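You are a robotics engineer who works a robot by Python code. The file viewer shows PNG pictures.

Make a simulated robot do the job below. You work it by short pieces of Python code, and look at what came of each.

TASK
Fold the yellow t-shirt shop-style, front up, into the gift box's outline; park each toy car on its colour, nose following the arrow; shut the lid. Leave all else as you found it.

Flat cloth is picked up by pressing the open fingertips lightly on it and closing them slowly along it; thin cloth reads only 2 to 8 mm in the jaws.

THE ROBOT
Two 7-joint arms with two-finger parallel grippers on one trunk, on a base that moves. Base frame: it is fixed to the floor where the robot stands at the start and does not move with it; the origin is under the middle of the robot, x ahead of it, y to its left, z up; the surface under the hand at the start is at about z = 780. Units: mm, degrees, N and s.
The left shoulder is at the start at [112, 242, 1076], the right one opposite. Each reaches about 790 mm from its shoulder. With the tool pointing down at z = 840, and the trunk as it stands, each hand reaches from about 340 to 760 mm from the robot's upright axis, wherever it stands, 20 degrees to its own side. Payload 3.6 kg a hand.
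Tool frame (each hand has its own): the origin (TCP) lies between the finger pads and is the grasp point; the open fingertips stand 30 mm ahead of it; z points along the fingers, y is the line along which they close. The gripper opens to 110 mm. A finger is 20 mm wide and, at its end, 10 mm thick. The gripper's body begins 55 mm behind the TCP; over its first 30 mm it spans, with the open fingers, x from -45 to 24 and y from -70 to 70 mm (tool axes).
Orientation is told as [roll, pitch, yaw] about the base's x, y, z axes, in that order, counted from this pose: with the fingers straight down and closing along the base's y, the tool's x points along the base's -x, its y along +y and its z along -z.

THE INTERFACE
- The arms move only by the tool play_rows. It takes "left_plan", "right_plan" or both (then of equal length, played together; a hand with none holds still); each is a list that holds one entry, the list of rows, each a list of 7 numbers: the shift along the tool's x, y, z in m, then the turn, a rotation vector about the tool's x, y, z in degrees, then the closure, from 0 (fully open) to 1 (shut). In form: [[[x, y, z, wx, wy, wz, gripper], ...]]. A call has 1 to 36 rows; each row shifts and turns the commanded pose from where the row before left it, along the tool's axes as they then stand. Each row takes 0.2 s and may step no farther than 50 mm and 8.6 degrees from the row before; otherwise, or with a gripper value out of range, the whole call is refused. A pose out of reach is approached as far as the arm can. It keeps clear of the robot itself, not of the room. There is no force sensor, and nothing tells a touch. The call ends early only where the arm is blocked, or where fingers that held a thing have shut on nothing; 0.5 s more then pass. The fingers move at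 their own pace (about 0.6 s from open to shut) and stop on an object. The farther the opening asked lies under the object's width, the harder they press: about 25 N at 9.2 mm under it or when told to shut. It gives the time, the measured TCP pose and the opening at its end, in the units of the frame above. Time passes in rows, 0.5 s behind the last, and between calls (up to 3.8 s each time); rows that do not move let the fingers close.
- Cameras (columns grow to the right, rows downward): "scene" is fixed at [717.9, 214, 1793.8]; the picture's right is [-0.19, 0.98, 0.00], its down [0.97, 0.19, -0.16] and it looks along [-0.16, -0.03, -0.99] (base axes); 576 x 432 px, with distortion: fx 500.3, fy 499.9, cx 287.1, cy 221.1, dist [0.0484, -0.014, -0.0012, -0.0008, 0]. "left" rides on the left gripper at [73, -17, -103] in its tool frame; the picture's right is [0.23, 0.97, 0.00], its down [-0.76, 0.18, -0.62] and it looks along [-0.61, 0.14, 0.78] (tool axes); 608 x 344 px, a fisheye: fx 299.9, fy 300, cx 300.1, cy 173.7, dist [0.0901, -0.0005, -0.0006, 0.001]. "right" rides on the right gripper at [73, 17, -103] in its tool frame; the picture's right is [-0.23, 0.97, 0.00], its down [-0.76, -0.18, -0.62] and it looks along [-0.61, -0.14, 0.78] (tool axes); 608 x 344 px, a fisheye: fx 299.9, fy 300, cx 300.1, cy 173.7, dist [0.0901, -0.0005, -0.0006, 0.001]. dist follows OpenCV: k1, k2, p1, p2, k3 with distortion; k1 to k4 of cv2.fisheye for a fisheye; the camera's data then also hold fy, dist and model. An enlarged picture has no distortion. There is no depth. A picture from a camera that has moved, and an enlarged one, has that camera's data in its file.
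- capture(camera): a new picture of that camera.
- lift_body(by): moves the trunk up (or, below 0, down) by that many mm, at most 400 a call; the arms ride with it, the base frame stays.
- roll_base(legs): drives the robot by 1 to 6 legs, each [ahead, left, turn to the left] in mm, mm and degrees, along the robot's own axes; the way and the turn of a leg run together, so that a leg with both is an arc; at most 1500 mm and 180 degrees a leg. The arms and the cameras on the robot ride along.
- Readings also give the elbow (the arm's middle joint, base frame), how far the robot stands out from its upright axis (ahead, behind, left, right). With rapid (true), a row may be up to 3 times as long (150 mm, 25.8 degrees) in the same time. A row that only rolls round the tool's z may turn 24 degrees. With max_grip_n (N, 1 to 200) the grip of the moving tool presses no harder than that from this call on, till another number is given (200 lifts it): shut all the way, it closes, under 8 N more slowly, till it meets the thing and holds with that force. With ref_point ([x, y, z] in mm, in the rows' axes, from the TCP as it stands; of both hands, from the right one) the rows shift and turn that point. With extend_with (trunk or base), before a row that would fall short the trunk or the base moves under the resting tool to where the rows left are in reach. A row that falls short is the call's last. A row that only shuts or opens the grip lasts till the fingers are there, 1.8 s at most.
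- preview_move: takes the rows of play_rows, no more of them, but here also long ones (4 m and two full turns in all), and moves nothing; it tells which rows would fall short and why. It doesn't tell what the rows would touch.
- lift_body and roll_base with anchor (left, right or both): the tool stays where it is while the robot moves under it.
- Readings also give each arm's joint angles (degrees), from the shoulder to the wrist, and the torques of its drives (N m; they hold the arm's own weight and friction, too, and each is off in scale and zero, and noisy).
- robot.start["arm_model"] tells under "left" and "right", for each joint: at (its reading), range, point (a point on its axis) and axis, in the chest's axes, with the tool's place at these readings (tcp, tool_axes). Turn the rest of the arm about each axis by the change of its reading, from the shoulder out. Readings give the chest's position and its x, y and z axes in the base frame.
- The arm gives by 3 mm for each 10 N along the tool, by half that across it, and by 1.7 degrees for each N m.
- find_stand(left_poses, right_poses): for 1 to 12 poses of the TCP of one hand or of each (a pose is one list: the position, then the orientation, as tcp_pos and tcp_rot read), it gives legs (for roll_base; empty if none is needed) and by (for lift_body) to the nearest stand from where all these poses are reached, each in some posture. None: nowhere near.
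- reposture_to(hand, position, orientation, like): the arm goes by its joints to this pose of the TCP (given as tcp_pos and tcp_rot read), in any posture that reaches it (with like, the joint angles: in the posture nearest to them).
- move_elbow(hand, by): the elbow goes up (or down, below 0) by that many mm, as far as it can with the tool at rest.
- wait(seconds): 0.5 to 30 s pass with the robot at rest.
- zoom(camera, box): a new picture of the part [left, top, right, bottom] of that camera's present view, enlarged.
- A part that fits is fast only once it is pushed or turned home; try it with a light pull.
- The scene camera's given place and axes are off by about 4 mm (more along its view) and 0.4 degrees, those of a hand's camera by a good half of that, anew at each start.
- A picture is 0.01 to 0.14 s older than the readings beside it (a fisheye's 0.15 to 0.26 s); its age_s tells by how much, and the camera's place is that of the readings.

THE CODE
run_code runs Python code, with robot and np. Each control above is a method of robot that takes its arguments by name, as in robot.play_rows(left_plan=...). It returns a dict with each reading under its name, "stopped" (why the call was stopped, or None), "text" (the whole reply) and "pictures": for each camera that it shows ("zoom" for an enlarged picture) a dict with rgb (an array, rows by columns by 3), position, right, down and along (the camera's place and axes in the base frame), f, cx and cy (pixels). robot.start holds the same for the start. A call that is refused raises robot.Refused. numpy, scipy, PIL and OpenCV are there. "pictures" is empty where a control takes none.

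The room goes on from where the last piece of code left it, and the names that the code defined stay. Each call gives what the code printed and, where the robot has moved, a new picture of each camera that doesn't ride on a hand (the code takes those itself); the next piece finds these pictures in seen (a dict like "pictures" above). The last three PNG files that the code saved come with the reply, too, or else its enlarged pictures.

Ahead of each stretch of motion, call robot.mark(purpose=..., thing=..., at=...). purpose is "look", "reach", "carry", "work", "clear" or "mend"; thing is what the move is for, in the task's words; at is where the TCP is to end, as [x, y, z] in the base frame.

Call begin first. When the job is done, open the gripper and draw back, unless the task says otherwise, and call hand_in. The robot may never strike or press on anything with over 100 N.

Request:
begin()

```text
The code runs in /workdir/runs/start0.
time: 0.0
left_tcp_pos: [408.1, 420.3, 931.1]
left_tcp_rot: [0.5, -0.4, -0.3]
left_width: 110.0
left_joint angles: [10.8, 117.7, -4.5, 121.2, 132.8, -81.2, 50.4]
left_joint torques: [10.03, 15.23, 4.09, -1.39, -0.06, 0.03, 0.1]
left_elbow: [152.1, 519.1, 1216.9]
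right_tcp_pos: [346.0, -43.3, 965.2]
right_tcp_rot: [0.3, 0.1, 0.1]
right_width: 110.0
right_joint angles: [115.1, 20.9, -82.1, 128.0, -112.8, 113.5, -109.2]
right_joint torques: [11.89, 0.62, 5.67, -1.41, 0.09, 0.03, -0.01]
right_elbow: [409.1, -326.2, 1132.9]
trunk travel left (down, up): [-194.0, 569.0]
robot x, y, heading: [3.0, -2.5, -0.0]
stands out: [480.0, 270.0, 600.0, 390.0]
chest position: [93.6, 0.1, 1080.8]
chest axes: [[0.9659, 0.0, -0.2588], [0.0, 1.0, -0.0002], [0.2588, 0.0002, 0.9659]]
at 0 s; pictures: scene
```

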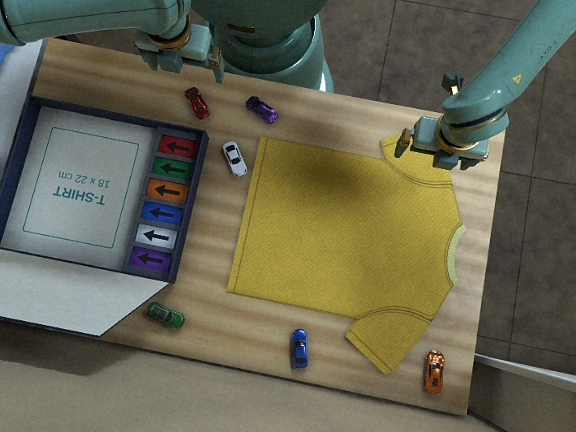

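```python
import numpy as np, cv2
from PIL import Image
print(robot.start.keys())
print({k:v for k,v in robot.start.items() if k not in ('pictures','text')})
p=robot.start['pictures']['scene']
print({k:(v if k!='rgb' else v.shape) for k,v in p.items()})
Image.fromarray(p['rgb']).resize((1440,1080),Image.LANCZOS).save('s.png')
for c in ['left','right']:
    r=robot.capture(camera=c)
    q=r['pictures'][c]
    print({k:(v if k!='rgb' else v.shape) for k,v in q.items()})
    Image.fromarray(q['rgb']).resize((1216,688),Image.LANCZOS).save(c+'.png')
```

```text
dict_keys(['stopped', 'text', 'time', 'left_tcp_pos', 'left_tcp_rot', 'left_width', 'left_joint angles', 'left_joint torques', 'left_elbow', 'right_tcp_pos', 'right_tcp_rot', 'right_width', 'right_joint angles', 'right_joint torques', 'right_elbow', 'trunk travel left (down, up)', 'robot x, y, heading', 'stands out', 'chest position', 'chest axes', 'pictures', 'arm_model'])
{'stopped': None, 'time': 0.0, 'left_tcp_pos': [408.1, 420.3, 931.1], 'left_tcp_rot': [0.5, -0.4, -0.3], 'left_width': 110.0, 'left_joint angles': [10.8, 117.7, -4.5, 121.2, 132.8, -81.2, 50.4], 'left_joint torques': [10.03, 15.23, 4.09, -1.39, -0.06, 0.03, 0.1], 'left_elbow': [152.1, 519.1, 1216.9], 'right_tcp_pos': [346.0, -43.3, 965.2], 'right_tcp_rot': [0.3, 0.1, 0.1], 'right_width': 110.0, 'right_joint angles': [115.1, 20.9, -82.1, 128.0, -112.8, 113.5, -109.2], 'right_joint torques': [11.89, 0.62, 5.67, -1.41, 0.09, 0.03, -0.01], 'right_elbow': [409.1, -326.2, 1132.9], 'trunk travel left (down, up)': [-194.0, 569.0], 'robot x, y, heading': [3.0, -2.5, -0.0], 'stands out': [480.0, 270.0, 600.0, 390.0], 'chest position': [93.6, 0.1, 1080.8], 'chest axes': [[0.9659, 0.0, -0.2588], [0.0, 1.0, -0.0002], [0.2588, 0.0002, 0.9659]], 'arm_model': {'left':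 {'at': [10.77, 117.74, -4.54, 121.19, 132.85, -81.19, 50.43], 'range': [[-66.0, 170.0], [-23.0, 147.0], [-147.0, 147.0], [2.0, 144.0], [-164.0, 164.0], [-164.0, 164.0], [-172.0, 172.0]], 'point': [[19.3, 173.5, 0.2], [19.3, 241.5, 0.2], [11.2, 324.4, 43.0], [21.0, 518.7, 146.3], [116.2, 502.0, 147.0], [291.3, 418.5, 120.4], [305.9, 418.9, 67.4]], 'axis': [[0.0, -1.0, -0.0002], [0.9823, 0.0, 0.1875], [0.0873, -0.885, -0.4573], [0.0876, 0.4641, -0.8814], [-0.8941, 0.4268, 0.1358], [-0.7777, -0.5526, 0.2998], [-0.2657, -0.0082, 0.964]], 'slides': [False, False, False, False, False, False, False], 'tcp': [341.8, 420.0, -62.8], 'tool_axes': [[-0.964, 0.0046, -0.2657], [0.0023, 1.0, 0.0091], [0.2657, 0.0082, -0.964]]}, 'right': {'at': [115.08, 20.88, -82.13, 128.04, -112.79, 113.5, -109.21], 'range': [[-66.0, 170.0], [-23.0, 147.0], [-147.0, 147.0], [2.0, 144.0], [-164.0, 164.0], [-164.0, 164.0], [-172.0, 172.0]], 'point': [[19.3, -173.9, 0.1], [19.3, -241.9, 0.1], [98.5, -275.3, 37.2], [290.9, -326.1, 131.8], [286.0, -230.3, 143.2], [224.2, -44.5, 137.6], [238.4, -44.2, 84.5]], 'axis': [[0.0, -1.0, -0.0002], [0.4245, 0.0002, -0.9054], [0.846, -0.3565, 0.3965], [-0.4647, -0.1281, 0.8762], [-0.3154, 0.9485, -0.0285], [-0.6624, 0.2863, -0.6923], [0.257, 0.0049, -0.9664]], 'slides': [False, False, False, False, False, False, False], 'tcp': [273.1, -43.6, -46.0], 'tool_axes': [[-0.9664, -0.0014, -0.257], [-0.0026, 1.0, 0.0043], [0.257, 0.0049, -0.9664]]}}}
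{'position': array([ 717.9,  214. , 1793.8]), 'right': array([-0.1943,  0.9809,  0.    ]), 'down': array([ 0.9676,  0.1916, -0.1643]), 'along': array([-0.1612, -0.0319, -0.9864]), 'f': 500.3, 'cx': 287.1, 'cy': 221.1, 'fy': 499.9, 'dist': array([ 0.0484, -0.014 , -0.0012, -0.0008,  0.    ]), 'model': 'radial', 'age_s': 0.041, 'rgb': (432, 576, 3)}
{'position': array([ 334.4,  400.9, 1034.7]), 'right': array([-0.2227,  0.9749,  0.0055]), 'down': array([0.7582, 0.1696, 0.6296]), 'along': array([ 0.6129,  0.1444, -0.7769]), 'f': 299.9, 'cx': 300.1, 'cy': 173.7, 'fy': 300.0, 'dist': array([ 0.0901, -0.0005, -0.0006,  0.001 ]), 'model': 'fisheye', 'age_s': 0.225, 'rgb': (344, 608, 3)}
{'position': array([ 273.4,  -26.9, 1068.9]), 'right': array([0.2259, 0.9742, 0.0037]), 'down': array([ 0.7632, -0.1793,  0.6208]), 'along': array([ 0.6055, -0.1374, -0.7839]), 'f': 299.9, 'cx': 300.1, 'cy': 173.7, 'fy': 300.0, 'dist': array([ 0.0901, -0.0005, -0.0006,  0.001 ]), 'model': 'fisheye', 'age_s': 0.212, 'rgb': (344, 608, 3)}
at 0 s; pictures: s.png, left.png, right.png
```

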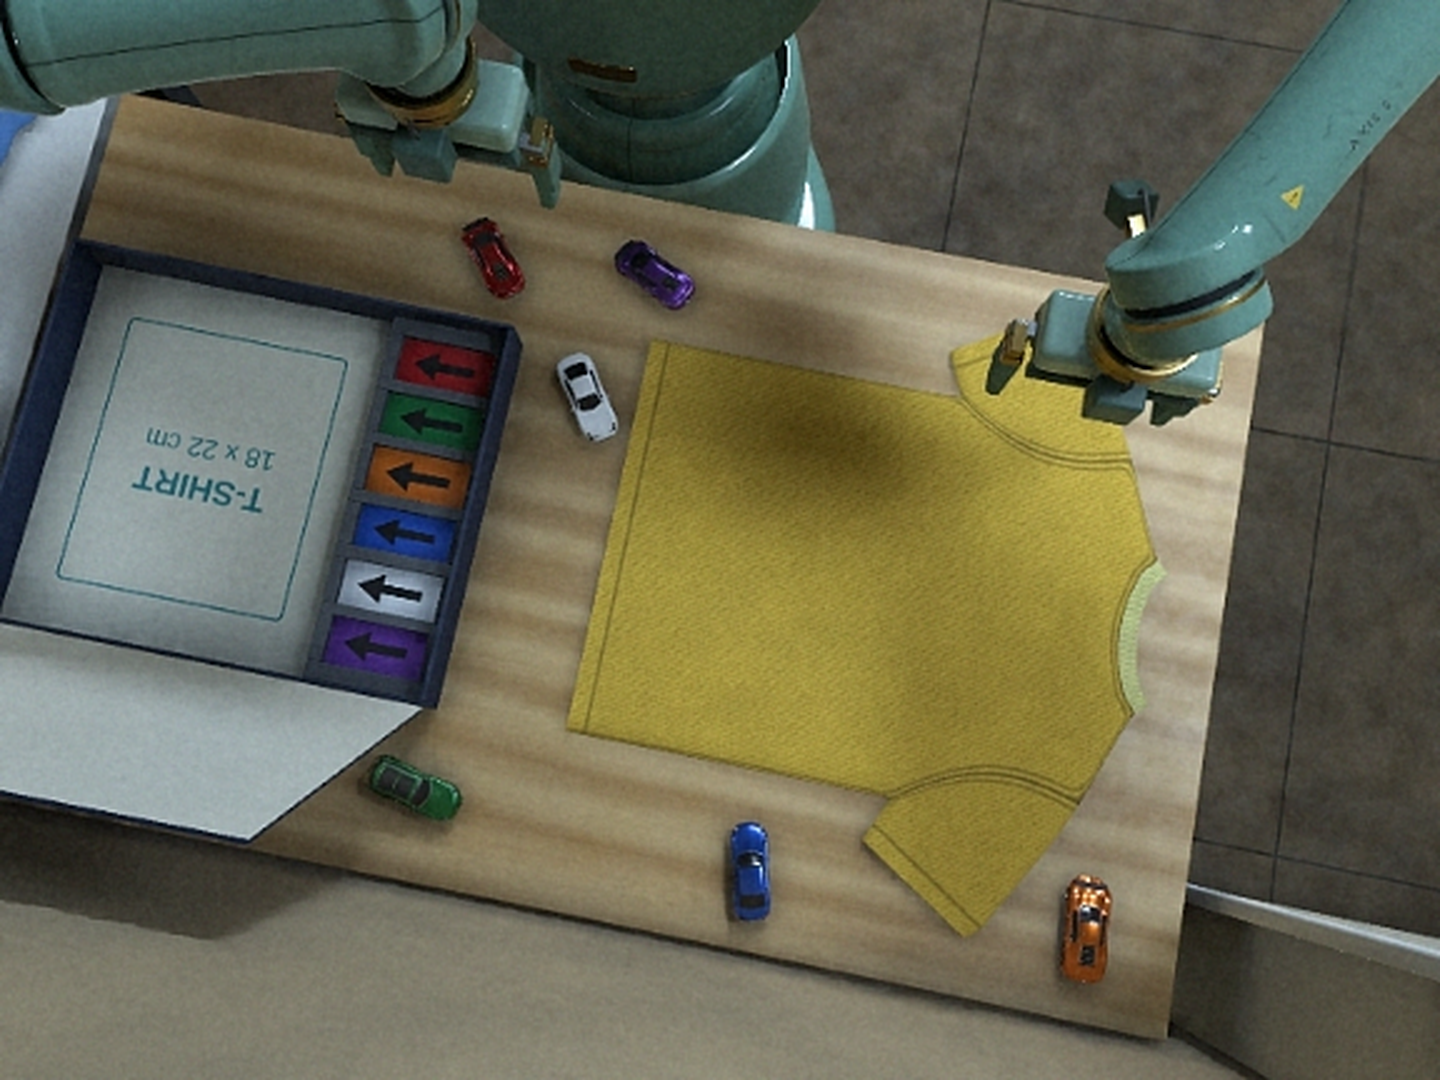

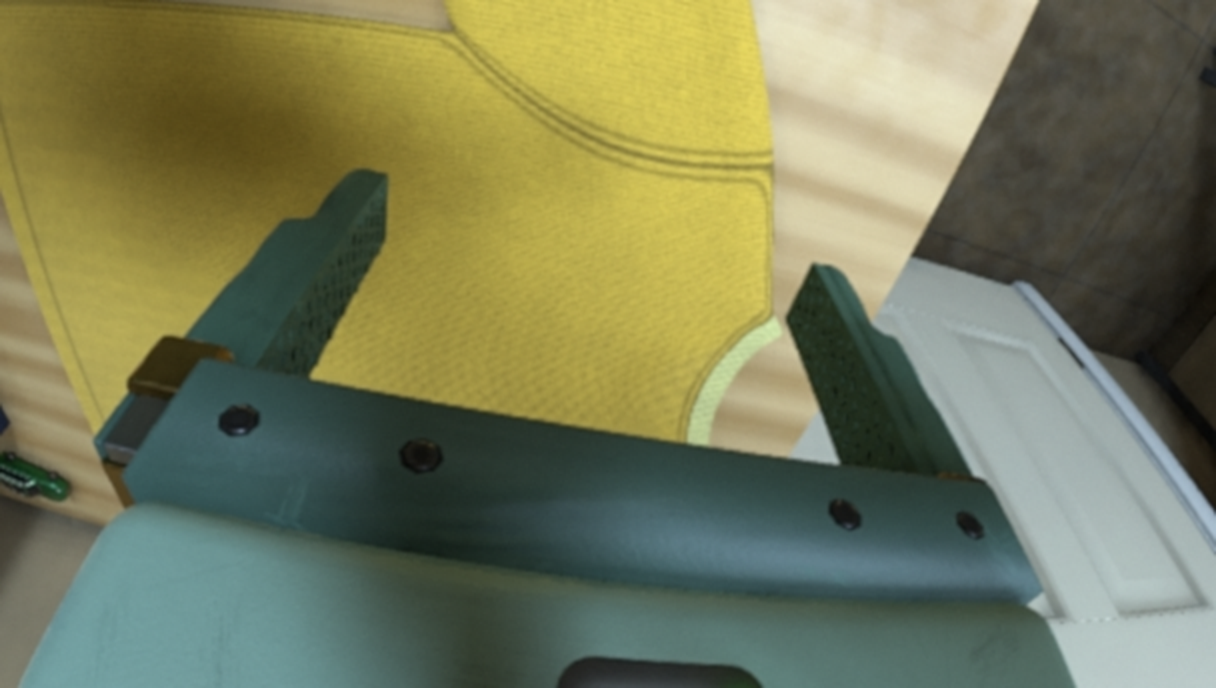

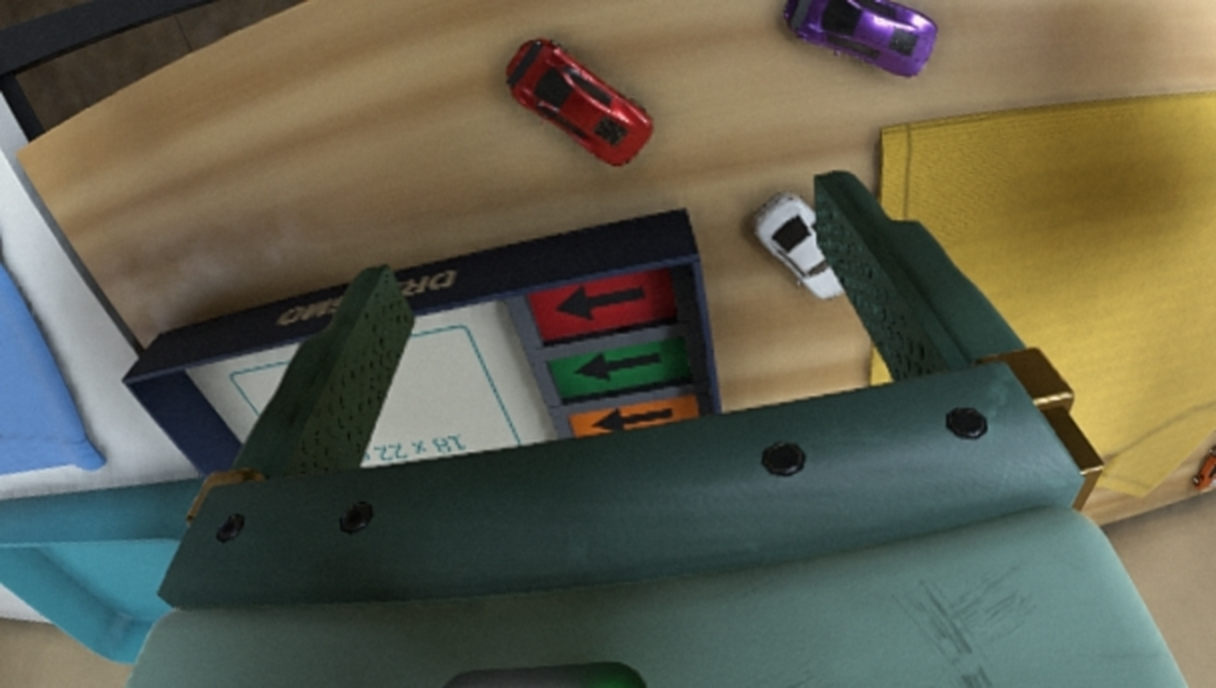

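```python
def zoom(cam,box,name=None):
    r=robot.zoom(camera=cam,box=box)
    q=r['pictures']['zoom']
    if name: Image.fromarray(q['rgb']).save(name)
    return q
z1=zoom('scene',[340,110,520,390],'z1.png')
z2=zoom('scene',[0,80,240,350],'z2.png')
z3=zoom('scene',[410,200,490,310],'z3.png')
for q in (z1,z2,z3): print({k:(v if k!='rgb' else v.shape) for k,v in q.items()})
```

```text
{'position': array([ 717.9,  214. , 1793.8]), 'right': array([-0.1943,  0.9809,  0.    ]), 'down': array([ 0.9676,  0.1916, -0.1643]), 'along': array([-0.1612, -0.0319, -0.9864]), 'f': 780.1, 'cx': 121.7, 'cy': 172.6, 'age_s': 0.041, 'rgb': (435, 576, 3)}
{'position': array([ 717.9,  214. , 1793.8]), 'right': array([-0.1943,  0.9809,  0.    ]), 'down': array([ 0.9676,  0.1916, -0.1643]), 'along': array([-0.1612, -0.0319, -0.9864]), 'f': 808.9, 'cx': 470.9, 'cy': 227.0, 'age_s': 0.041, 'rgb': (435, 576, 3)}
{'position': array([ 717.9,  214. , 1793.8]), 'right': array([-0.1943,  0.9809,  0.    ]), 'down': array([ 0.9676,  0.1916, -0.1643]), 'along': array([-0.1612, -0.0319, -0.9864]), 'f': 1984.1, 'cx': -354.8, 'cy': 83.3, 'age_s': 0.041, 'rgb': (435, 576, 3)}
at 0 s; pictures: z1.png, z2.png, z3.png
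```

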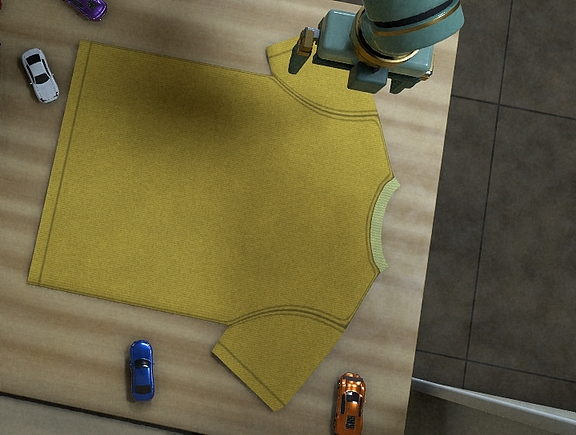

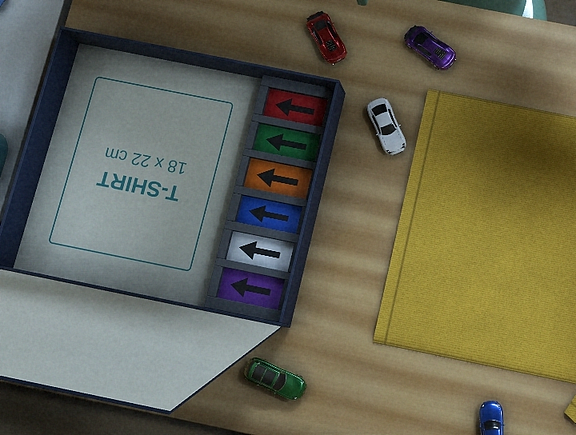

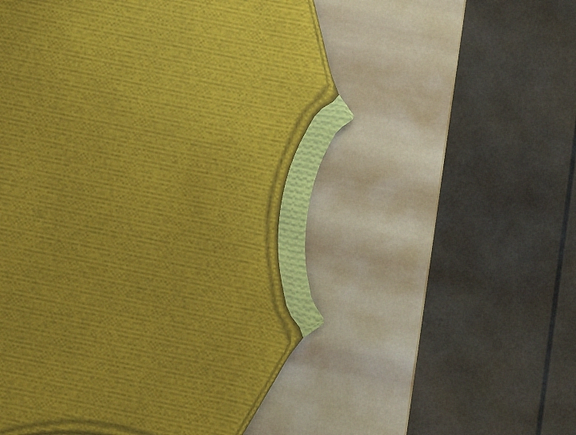

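```python
from scipy.spatial.transform import Rotation as Rot, Slerp
def proj(q,P):
    P=np.asarray(P,float); d=P-q['position']
    x=d@q['right']; y=d@q['down']; z=d@q['along']
    f=q['f']; fy=q.get('fy',f); m=q.get('model')
    if m=='fisheye':
        r=np.hypot(x,y); th=np.arctan2(r,z); k=q['dist']
        td=th*(1+k[0]*th**2+k[1]*th**4+k[2]*th**6+k[3]*th**8)
        s=td/np.maximum(r,1e-9); a=x*s; b=y*s
    else:
        a=x/z; b=y/z
        if m=='radial':
            k1,k2,p1,p2,k3=q['dist']; r2=a*a+b*b; s=1+k1*r2+k2*r2**2+k3*r2**3
            a,b=a*s+2*p1*a*b+p2*(r2+2*a*a), b*s+p1*(r2+2*b*b)+2*p2*a*b
    return np.stack([f*a+q['cx'],fy*b+q['cy']],-1)
def ray(q,u,v):
    f=q['f']; fy=q.get('fy',f); m=q.get('model')
    a=(u-q['cx'])/f; b=(v-q['cy'])/fy
    if m=='fisheye':
        td=np.hypot(a,b); k=q['dist']; th=td
        for i in range(30): th=td/(1+k[0]*th**2+k[1]*th**4+k[2]*th**6+k[3]*th**8)
        d=np.array([a/max(td,1e-9)*np.sin(th),b/max(td,1e-9)*np.sin(th),np.cos(th)])
    else:
        if m=='radial':
            a,b=cv2.undistortPoints(np.array([[[a,b]]],float),np.eye(3),np.array(q['dist']))[0,0]
        d=np.array([a,b,1.])
    w=d[0]*q['right']+d[1]*q['down']+d[2]*q['along']
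    return w/np.linalg.norm(w)
def bp(q,u,v,z=780):
    w=ray(q,u,v); return q['position']+w*(z-q['position'][2])/w[2]
def tri(obs):
    A=np.zeros((3,3)); b=np.zeros(3)
    for q,u,v in obs:
        w=ray(q,u,v); M=np.eye(3)-np.outer(w,w); A+=M; b+=M@q['position']
    P=np.linalg.solve(A,b)
    return P,[np.round(proj(q,P)-[u,v],1) for q,u,v in obs]
def ortho(qs,x0,x1,y0,y1,z=780,s=1.5,grid=50,name=None):
    # picture: right=+y, down=+x
    if isinstance(qs,dict): qs=[qs]
    ys=y0+np.arange(int((y1-y0)*s))/s; xs=x0+np.arange(int((x1-x0)*s))/s
    Y,X=np.meshgrid(ys,xs); P=np.stack([X,Y,np.full_like(X,z)],-1)
    out=np.zeros(X.shape+(3,),np.uint8)
    for q in qs:
        uv=proj(q,P).astype(np.float32); h,w=q['rgb'].shape[:2]
        im=cv2.remap(np.ascontiguousarray(q['rgb']),uv[...,0],uv[...,1],cv2.INTER_CUBIC)
        ok=(uv[...,0]>=1)&(uv[...,0]<w-2)&(uv[...,1]>=1)&(uv[...,1]<h-2)&(((P-q['position'])@q['along'])>0)
        out[ok]=im[ok]
    raw=out.copy()
    if grid:
        ov=out.copy()
        for x in range(int(np.ceil(x0/grid)*grid),int(x1),grid):
            r=int(round((x-x0)*s)); cv2.line(ov,(0,r),(out.shape[1],r),(255,255,255),1)
        for y in range(int(np.ceil(y0/grid)*grid),int(y1),grid):
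            c=int(round((y-y0)*s)); cv2.line(ov,(c,0),(c,out.shape[0]),(255,255,255),1)
        out=cv2.addWeighted(ov,0.3,out,0.7,0)
        for x in range(int(np.ceil(x0/grid)*grid),int(x1),grid):
            cv2.putText(out,str(x),(2,int((x-x0)*s)-2),0,0.45,(0,255,255),1,cv2.LINE_AA)
        for y in range(int(np.ceil(y0/grid)*grid),int(y1),grid):
            cv2.putText(out,str(y),(int((y-y0)*s)+2,12),0,0.45,(0,255,255),1,cv2.LINE_AA)
    if name: Image.fromarray(out).save(name)
    return raw
def tiles(x0=0,x1=540,y0=50,y1=420,nx=4,ny=4):
    qs=[]
    for i in range(nx):
        for j in range(ny):
            a=x0+(x1-x0)*i/nx; b=x0+(x1-x0)*(i+1)/nx; c=y0+(y1-y0)*j/ny; d=y0+(y1-y0)*(j+1)/ny
            qs.append(zoom('scene',[int(max(a-3,0)),int(max(c-3,0)),int(min(b+3,576)),int(min(d+3,432))]))
    return qs
T0=tiles()
S0=robot.start['pictures']['scene']
L0=robot.capture(camera='left')['pictures']['left']; R0=robot.capture(camera='right')['pictures']['right']
ortho([S0]+T0,200,900,-480,620,780,1.4,name='o.png');
```

```text
at 0 s; pictures: o.png
```

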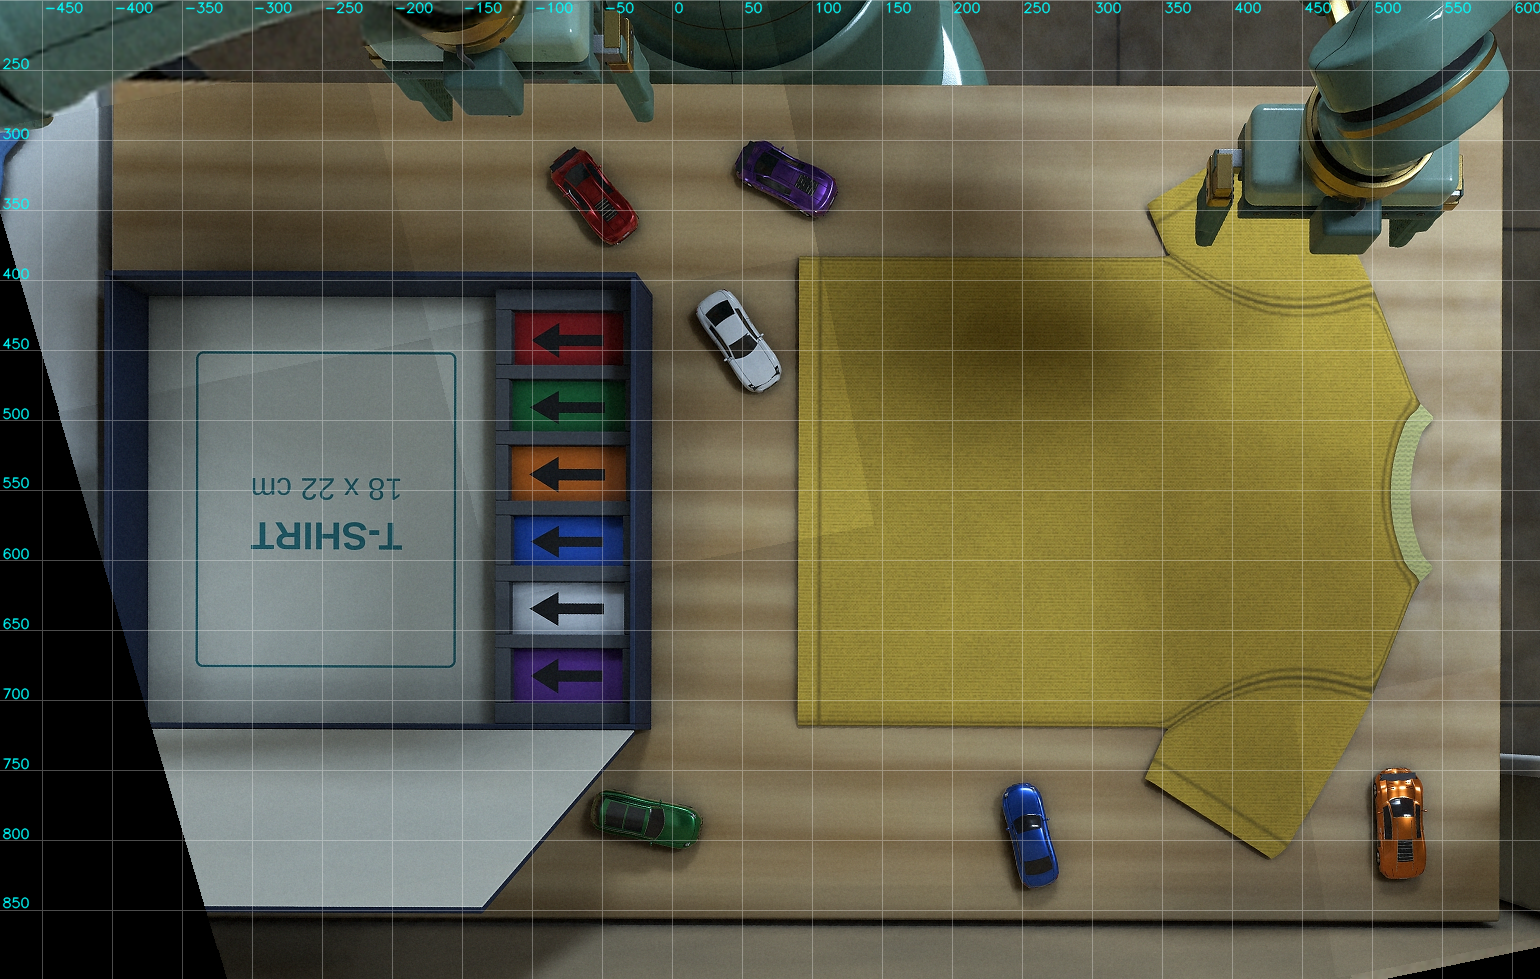

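```python
cars0={'red':(340,-56),'purple':(326,81),'white':(444,47),'green':(785,-18),'blue':(797,256),'orange':(788,520)}
ims=[]
for n,(x,y) in cars0.items():
    u,v=proj(S0,[x,y,780])
    q=zoom('scene',[int(u-36),int(v-27),int(u+36),int(v+27)])
    im=ortho(q,x-50,x+50,y-50,y+50,780,5,grid=0)
    im=(255*(im/255.)**0.65).astype(np.uint8)
    cv2.putText(im,n,(5,20),0,0.7,(255,255,255),2); ims.append(im)
Image.fromarray(np.vstack([np.hstack(ims[:3]),np.hstack(ims[3:])])).save('cars.png')
zr=zoom('right',[150,0,480,230]); zl=zoom('left',[150,0,480,230])
a=ortho([R0,zr],280,620,-420,220,780,2.2,name='or.png')
a=ortho([L0,zl],330,700,60,620,780,2.2,name='ol.png')
```

```text
at 0 s; pictures: cars.png, or.png, ol.png
```

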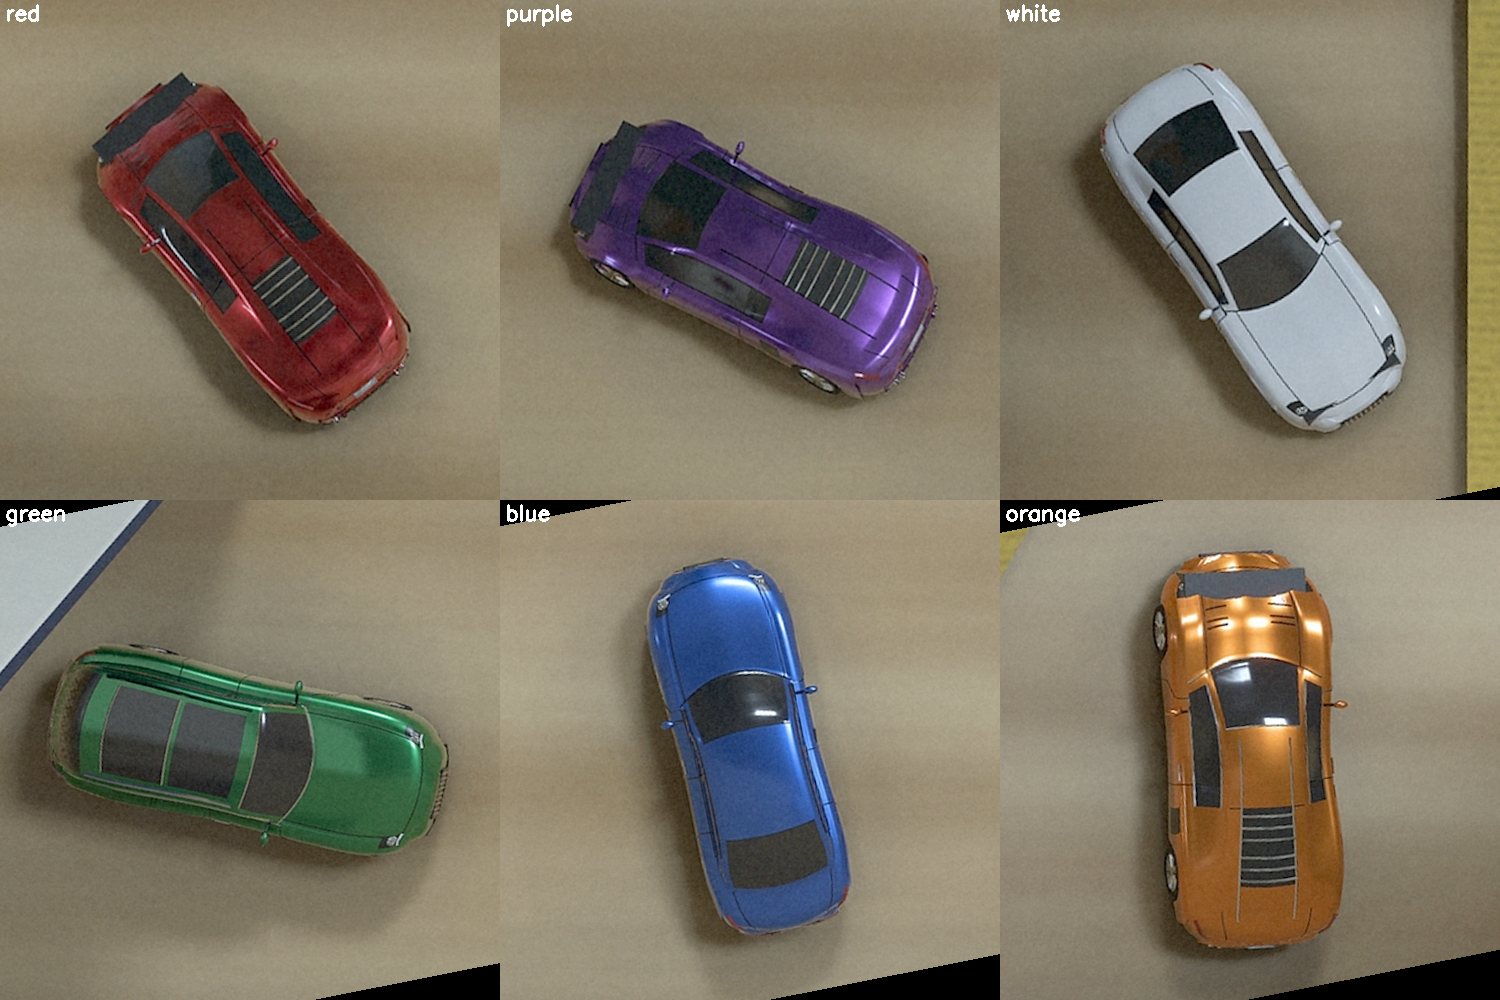

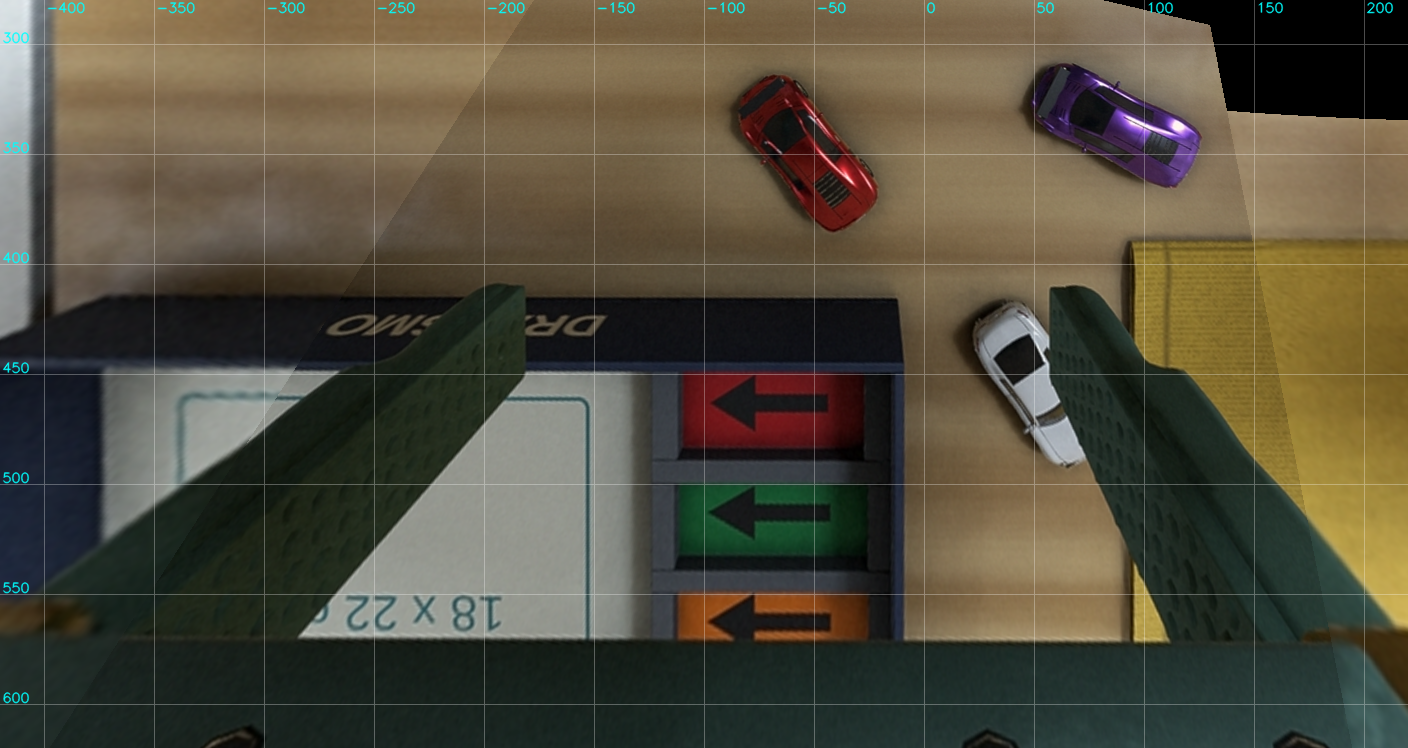

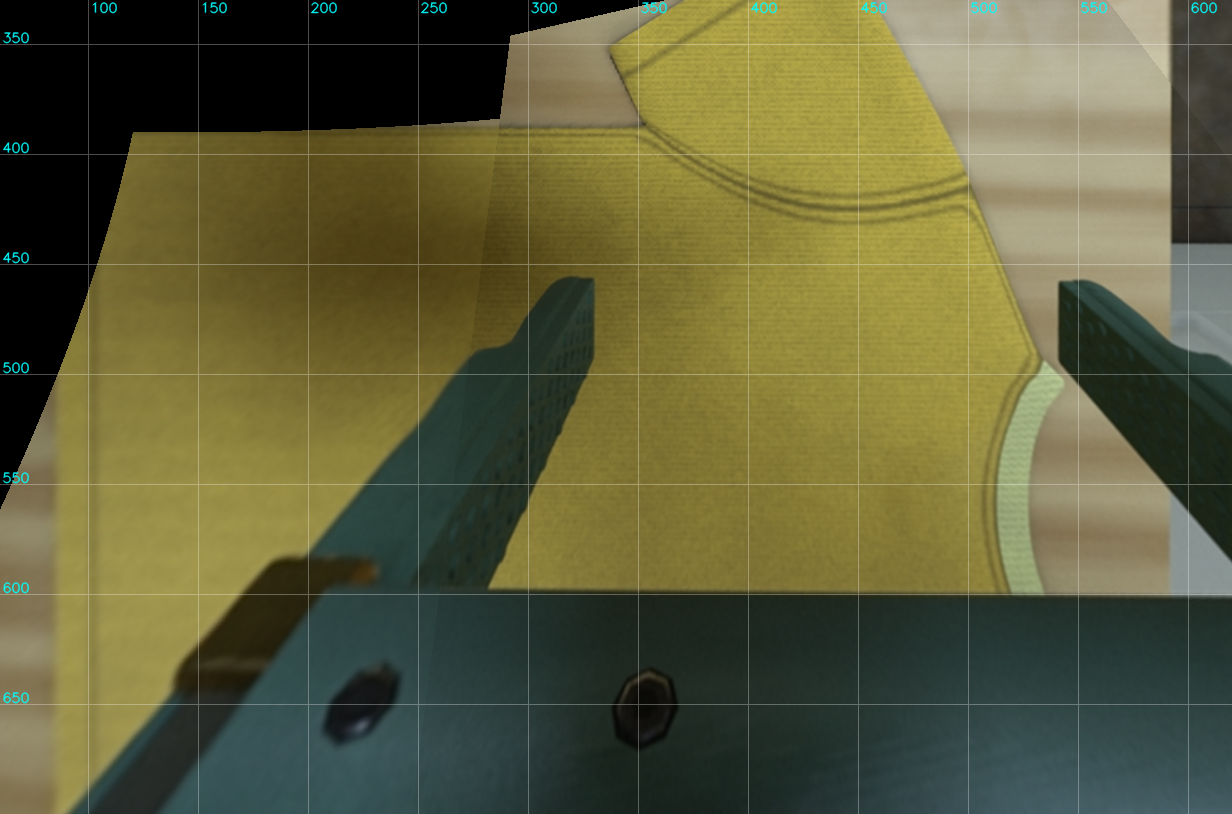

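```python
RD=np.diag([-1.,1,-1])
def Rm(rpy): return Rot.from_euler('xyz',rpy,degrees=True).as_matrix()@RD
def rpy(R): return Rot.from_matrix(R@RD).as_euler('xyz',degrees=True)
for lp,rp in [([[780,400,811,0,0,-90]],[[703,112,811,0,0,90]]),
              ([[780,400,811,0,0,-90],[320,400,811,0,0,-90]],[[703,112,811,0,0,90],[398,112,811,0,0,90]]),
              ([[790,520,800,0,0,0]],None),([[790,520,800,0,-30,0]],None)]:
    try:
        r=robot.find_stand(left_poses=lp,right_poses=rp) if rp else robot.find_stand(left_poses=lp)
        print(r['text'])
    except Exception as e: print('E',e)
AM=robot.start['arm_model']
for h in AM:
    P=np.array(AM[h]['point']); A=np.array(AM[h]['axis'])
    for i in range(6):
        n=np.cross(A[i],A[i+1]); d=abs((P[i+1]-P[i])@n)/np.linalg.norm(n)
        print(h,i,round(np.degrees(np.arccos(A[i]@A[i+1])),1),round(d,1))
print([m for m in dir(robot) if not m.startswith('_')])
```

```text
legs: None
by: None
legs: None
by: None
legs: [[150.0, 300.0, 0.0], [0.0, 0.0, -30.0]]
by: 100.0
legs: [[75.0, 225.0, 0.0], [0.0, 0.0, -15.0]]
by: 0.0
left 0 90.0 0.0
left 1 90.0 0.0
left 2 90.0 29.1
left 3 90.0 29.2
left 4 60.0 0.0
left 5 60.0 0.0
right 0 90.0 0.0
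right 1 90.0 0.0
right 2 90.0 29.2
right 3 90.0 29.2
right 4 60.0 0.0
right 5 60.0 0.1
['Refused', 'start']
at 0 s; pictures: scene
```

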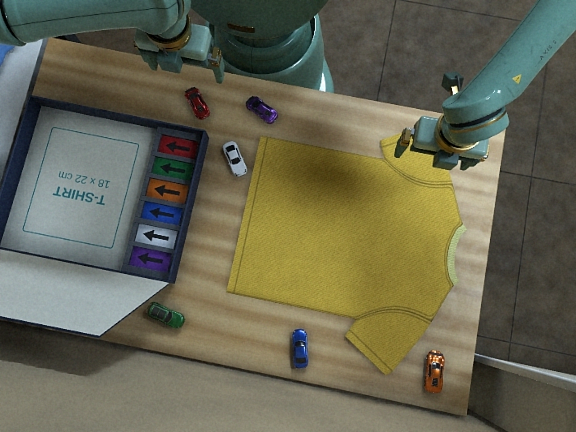

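```python
from scipy.optimize import least_squares
def fk(h,q,full=False):
    m=AM[h]; R=np.eye(3); t=np.zeros(3); pts=[]
    for i in range(7):
        a=np.array(m['axis'][i]); a=a/np.linalg.norm(a); p=np.array(m['point'][i])
        pts.append(R@p+t)
        th=np.radians(q[i]-m['at'][i]); K=np.array([[0,-a[2],a[1]],[a[2],0,-a[0]],[-a[1],a[0],0]])
        Ri=np.eye(3)+np.sin(th)*K+(1-np.cos(th))*K@K
        t=t+R@(p-Ri@p); R=R@Ri
    P=R@np.array(m['tcp'])+t; Rt=R@np.array(m['tool_axes']).T
    return (P,Rt,pts) if full else (P,Rt)
st=robot.start
C0=np.array(st['chest position']); CA0=np.array(st['chest axes']).T
for h in AM:
    P,R,pts=fk(h,st[h+'_joint angles'],True); print(C0+CA0@P, rpy(CA0@R), [np.round(C0+CA0@p) for p in pts])
    m=AM[h]; A=np.zeros((3,3)); b=np.zeros(3)
    for i in (4,5,6):
        w=np.array(m['axis'][i]); M=np.eye(3)-np.outer(w,w); A+=M; b+=M@np.array(m['point'][i])
    W=np.linalg.solve(A,b); print('wrist',W,np.linalg.norm(W-m['tcp']))
    mx=0
    for e in range(2,60,2):
        q=list(m['at']); q[3]=e; P,R=fk(h,q); w=P-R[:,2]*np.linalg.norm(W-m['tcp']); mx=max(mx,np.linalg.norm(w-m['point'][1]))
    print('max',mx)
def fs(lp,rp=None):
    kw={}
    if lp: kw['left_poses']=lp
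    if rp: kw['right_poses']=rp
    r=robot.find_stand(**kw); return r['text'].replace('\n',' ')
for x in (700,740,780,820,860,900):
    print(x,fs([[x,400,811,0,0,-90]]),'|',fs([[x,400,811,0,0,90]]),'|',fs([[x,400,811,0,0,0]]))
for x in (700,740,780):
    print(x,fs([[x,400,811,0,0,0]],[[703,112,811,0,0,0]]),'|',fs([[x,400,811,0,0,-90]],[[703,112,811,0,0,90]]),'|',fs([[x,400,811,0,0,90]],[[703,112,811,0,0,-90]]))
```

```text
[407.72034848 420.0160014  931.79173793] [ 0.46548529 -0.48536725 -0.34044123] [array([ 112.,  174., 1076.]), array([ 112.,  242., 1076.]), array([ 116.,  325., 1119.]), array([ 152.,  519., 1216.]), array([ 244.,  502., 1193.]), array([ 406.,  419., 1122.]), array([ 407.,  419., 1067.])]
wrist [291.26893491 418.45043891 120.41504827] 190.06194672074693
max 602.7866846743741
[345.79972508 -43.43072786 965.98127484] [0.31052392 0.07180676 0.01799686] [array([ 112., -174., 1076.]), array([ 112., -242., 1076.]), array([ 198., -275., 1091.]), array([ 409., -326., 1133.]), array([ 407., -230., 1145.]), array([ 346.,  -44., 1156.]), array([ 346.,  -44., 1101.])]
wrist [224.24130858 -44.50076315 137.62925912] 190.0202302591881
max 602.7585813375912
700 legs: [[75.0, 75.0, 0.0], [0.0, 0.0, -15.0]] by: 0.0 | legs: [[75.0, 75.0, 0.0], [0.0, 0.0, -15.0]] by: 0.0 | legs: [[75.0, 75.0, 0.0], [0.0, 0.0, -15.0]] by: 0.0
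740 legs: [[75.0, 75.0, 0.0], [0.0, 0.0, -30.0]] by: 0.0 | legs: [[75.0, 75.0, 0.0], [0.0, 0.0, -30.0]] by: 0.0 | legs: [[75.0, 75.0, 0.0], [0.0, 0.0, -30.0]] by: 0.0
780 legs: [[150.0, 150.0, 0.0], [0.0, 0.0, -30.0]] by: 100.0 | legs: [[150.0, 150.0, 0.0], [0.0, 0.0, -30.0]] by: 100.0 | legs: [[150.0, 150.0, 0.0], [0.0, 0.0, -30.0]] by: 100.0
820 legs: [[150.0, 225.0, 0.0], [0.0, 0.0, -60.0]] by: 100.0 | legs: [[150.0, 225.0, 0.0], [0.0, 0.0, -60.0]] by: 100.0 | legs: [[150.0, 225.0, 0.0], [0.0, 0.0, -60.0]] by: 100.0
860 legs: [[150.0, 300.0, 0.0], [0.0, 0.0, -60.0]] by: 100.0 | legs: [[150.0, 300.0, 0.0], [0.0, 0.0, -60.0]] by: 100.0 | legs: [[150.0, 300.0, 0.0], [0.0, 0.0, -60.0]] by: 100.0
900 legs: [[150.0, 300.0, 0.0], [0.0, 0.0, -60.0]] by: 100.0 | legs: [[150.0, 300.0, 0.0], [0.0, 0.0, -60.0]] by: 100.0 | legs: [[150.0, 300.0, 0.0], [0.0, 0.0, -60.0]] by: 100.0
700 legs: [[150.0, 225.0, 0.0]] by: 100.0 | legs: [[150.0, 225.0, 0.0]] by: 100.0 | legs: [[150.0, 225.0, 0.0]] by: 100.0
740 legs: [[150.0, 225.0, 0.0]] by: 100.0 | legs: [[150.0, 225.0, 0.0]] by: 100.0 | legs: [[150.0, 225.0, 0.0]] by: 100.0
780 legs: None by: None | legs: None by: None | legs: None by: None
at 0 s; pictures: scene
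```

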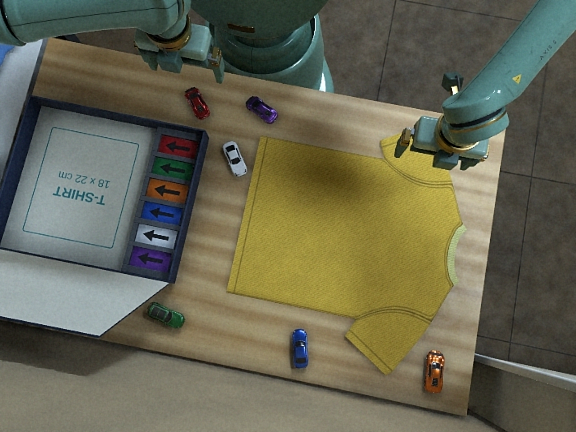

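```python
q1=zoom('left',[320,140,420,230]); q2=zoom('left',[190,0,290,60]); q3=zoom('right',[410,30,510,100]); q4=zoom('scene',[170,0,350,110])
def up(q,k=2): return np.array(Image.fromarray(q['rgb']).resize((q['rgb'].shape[1]*k,q['rgb'].shape[0]*k),Image.LANCZOS))
Image.fromarray(up(q1)).save('a.png'); Image.fromarray(np.vstack([q2['rgb'],q3['rgb']])).save('b.png'); Image.fromarray((255*(up(q4)/255.)**0.6).astype(np.uint8)).save('c.png')
```

```text
at 0 s; pictures: a.png, b.png, c.png
```

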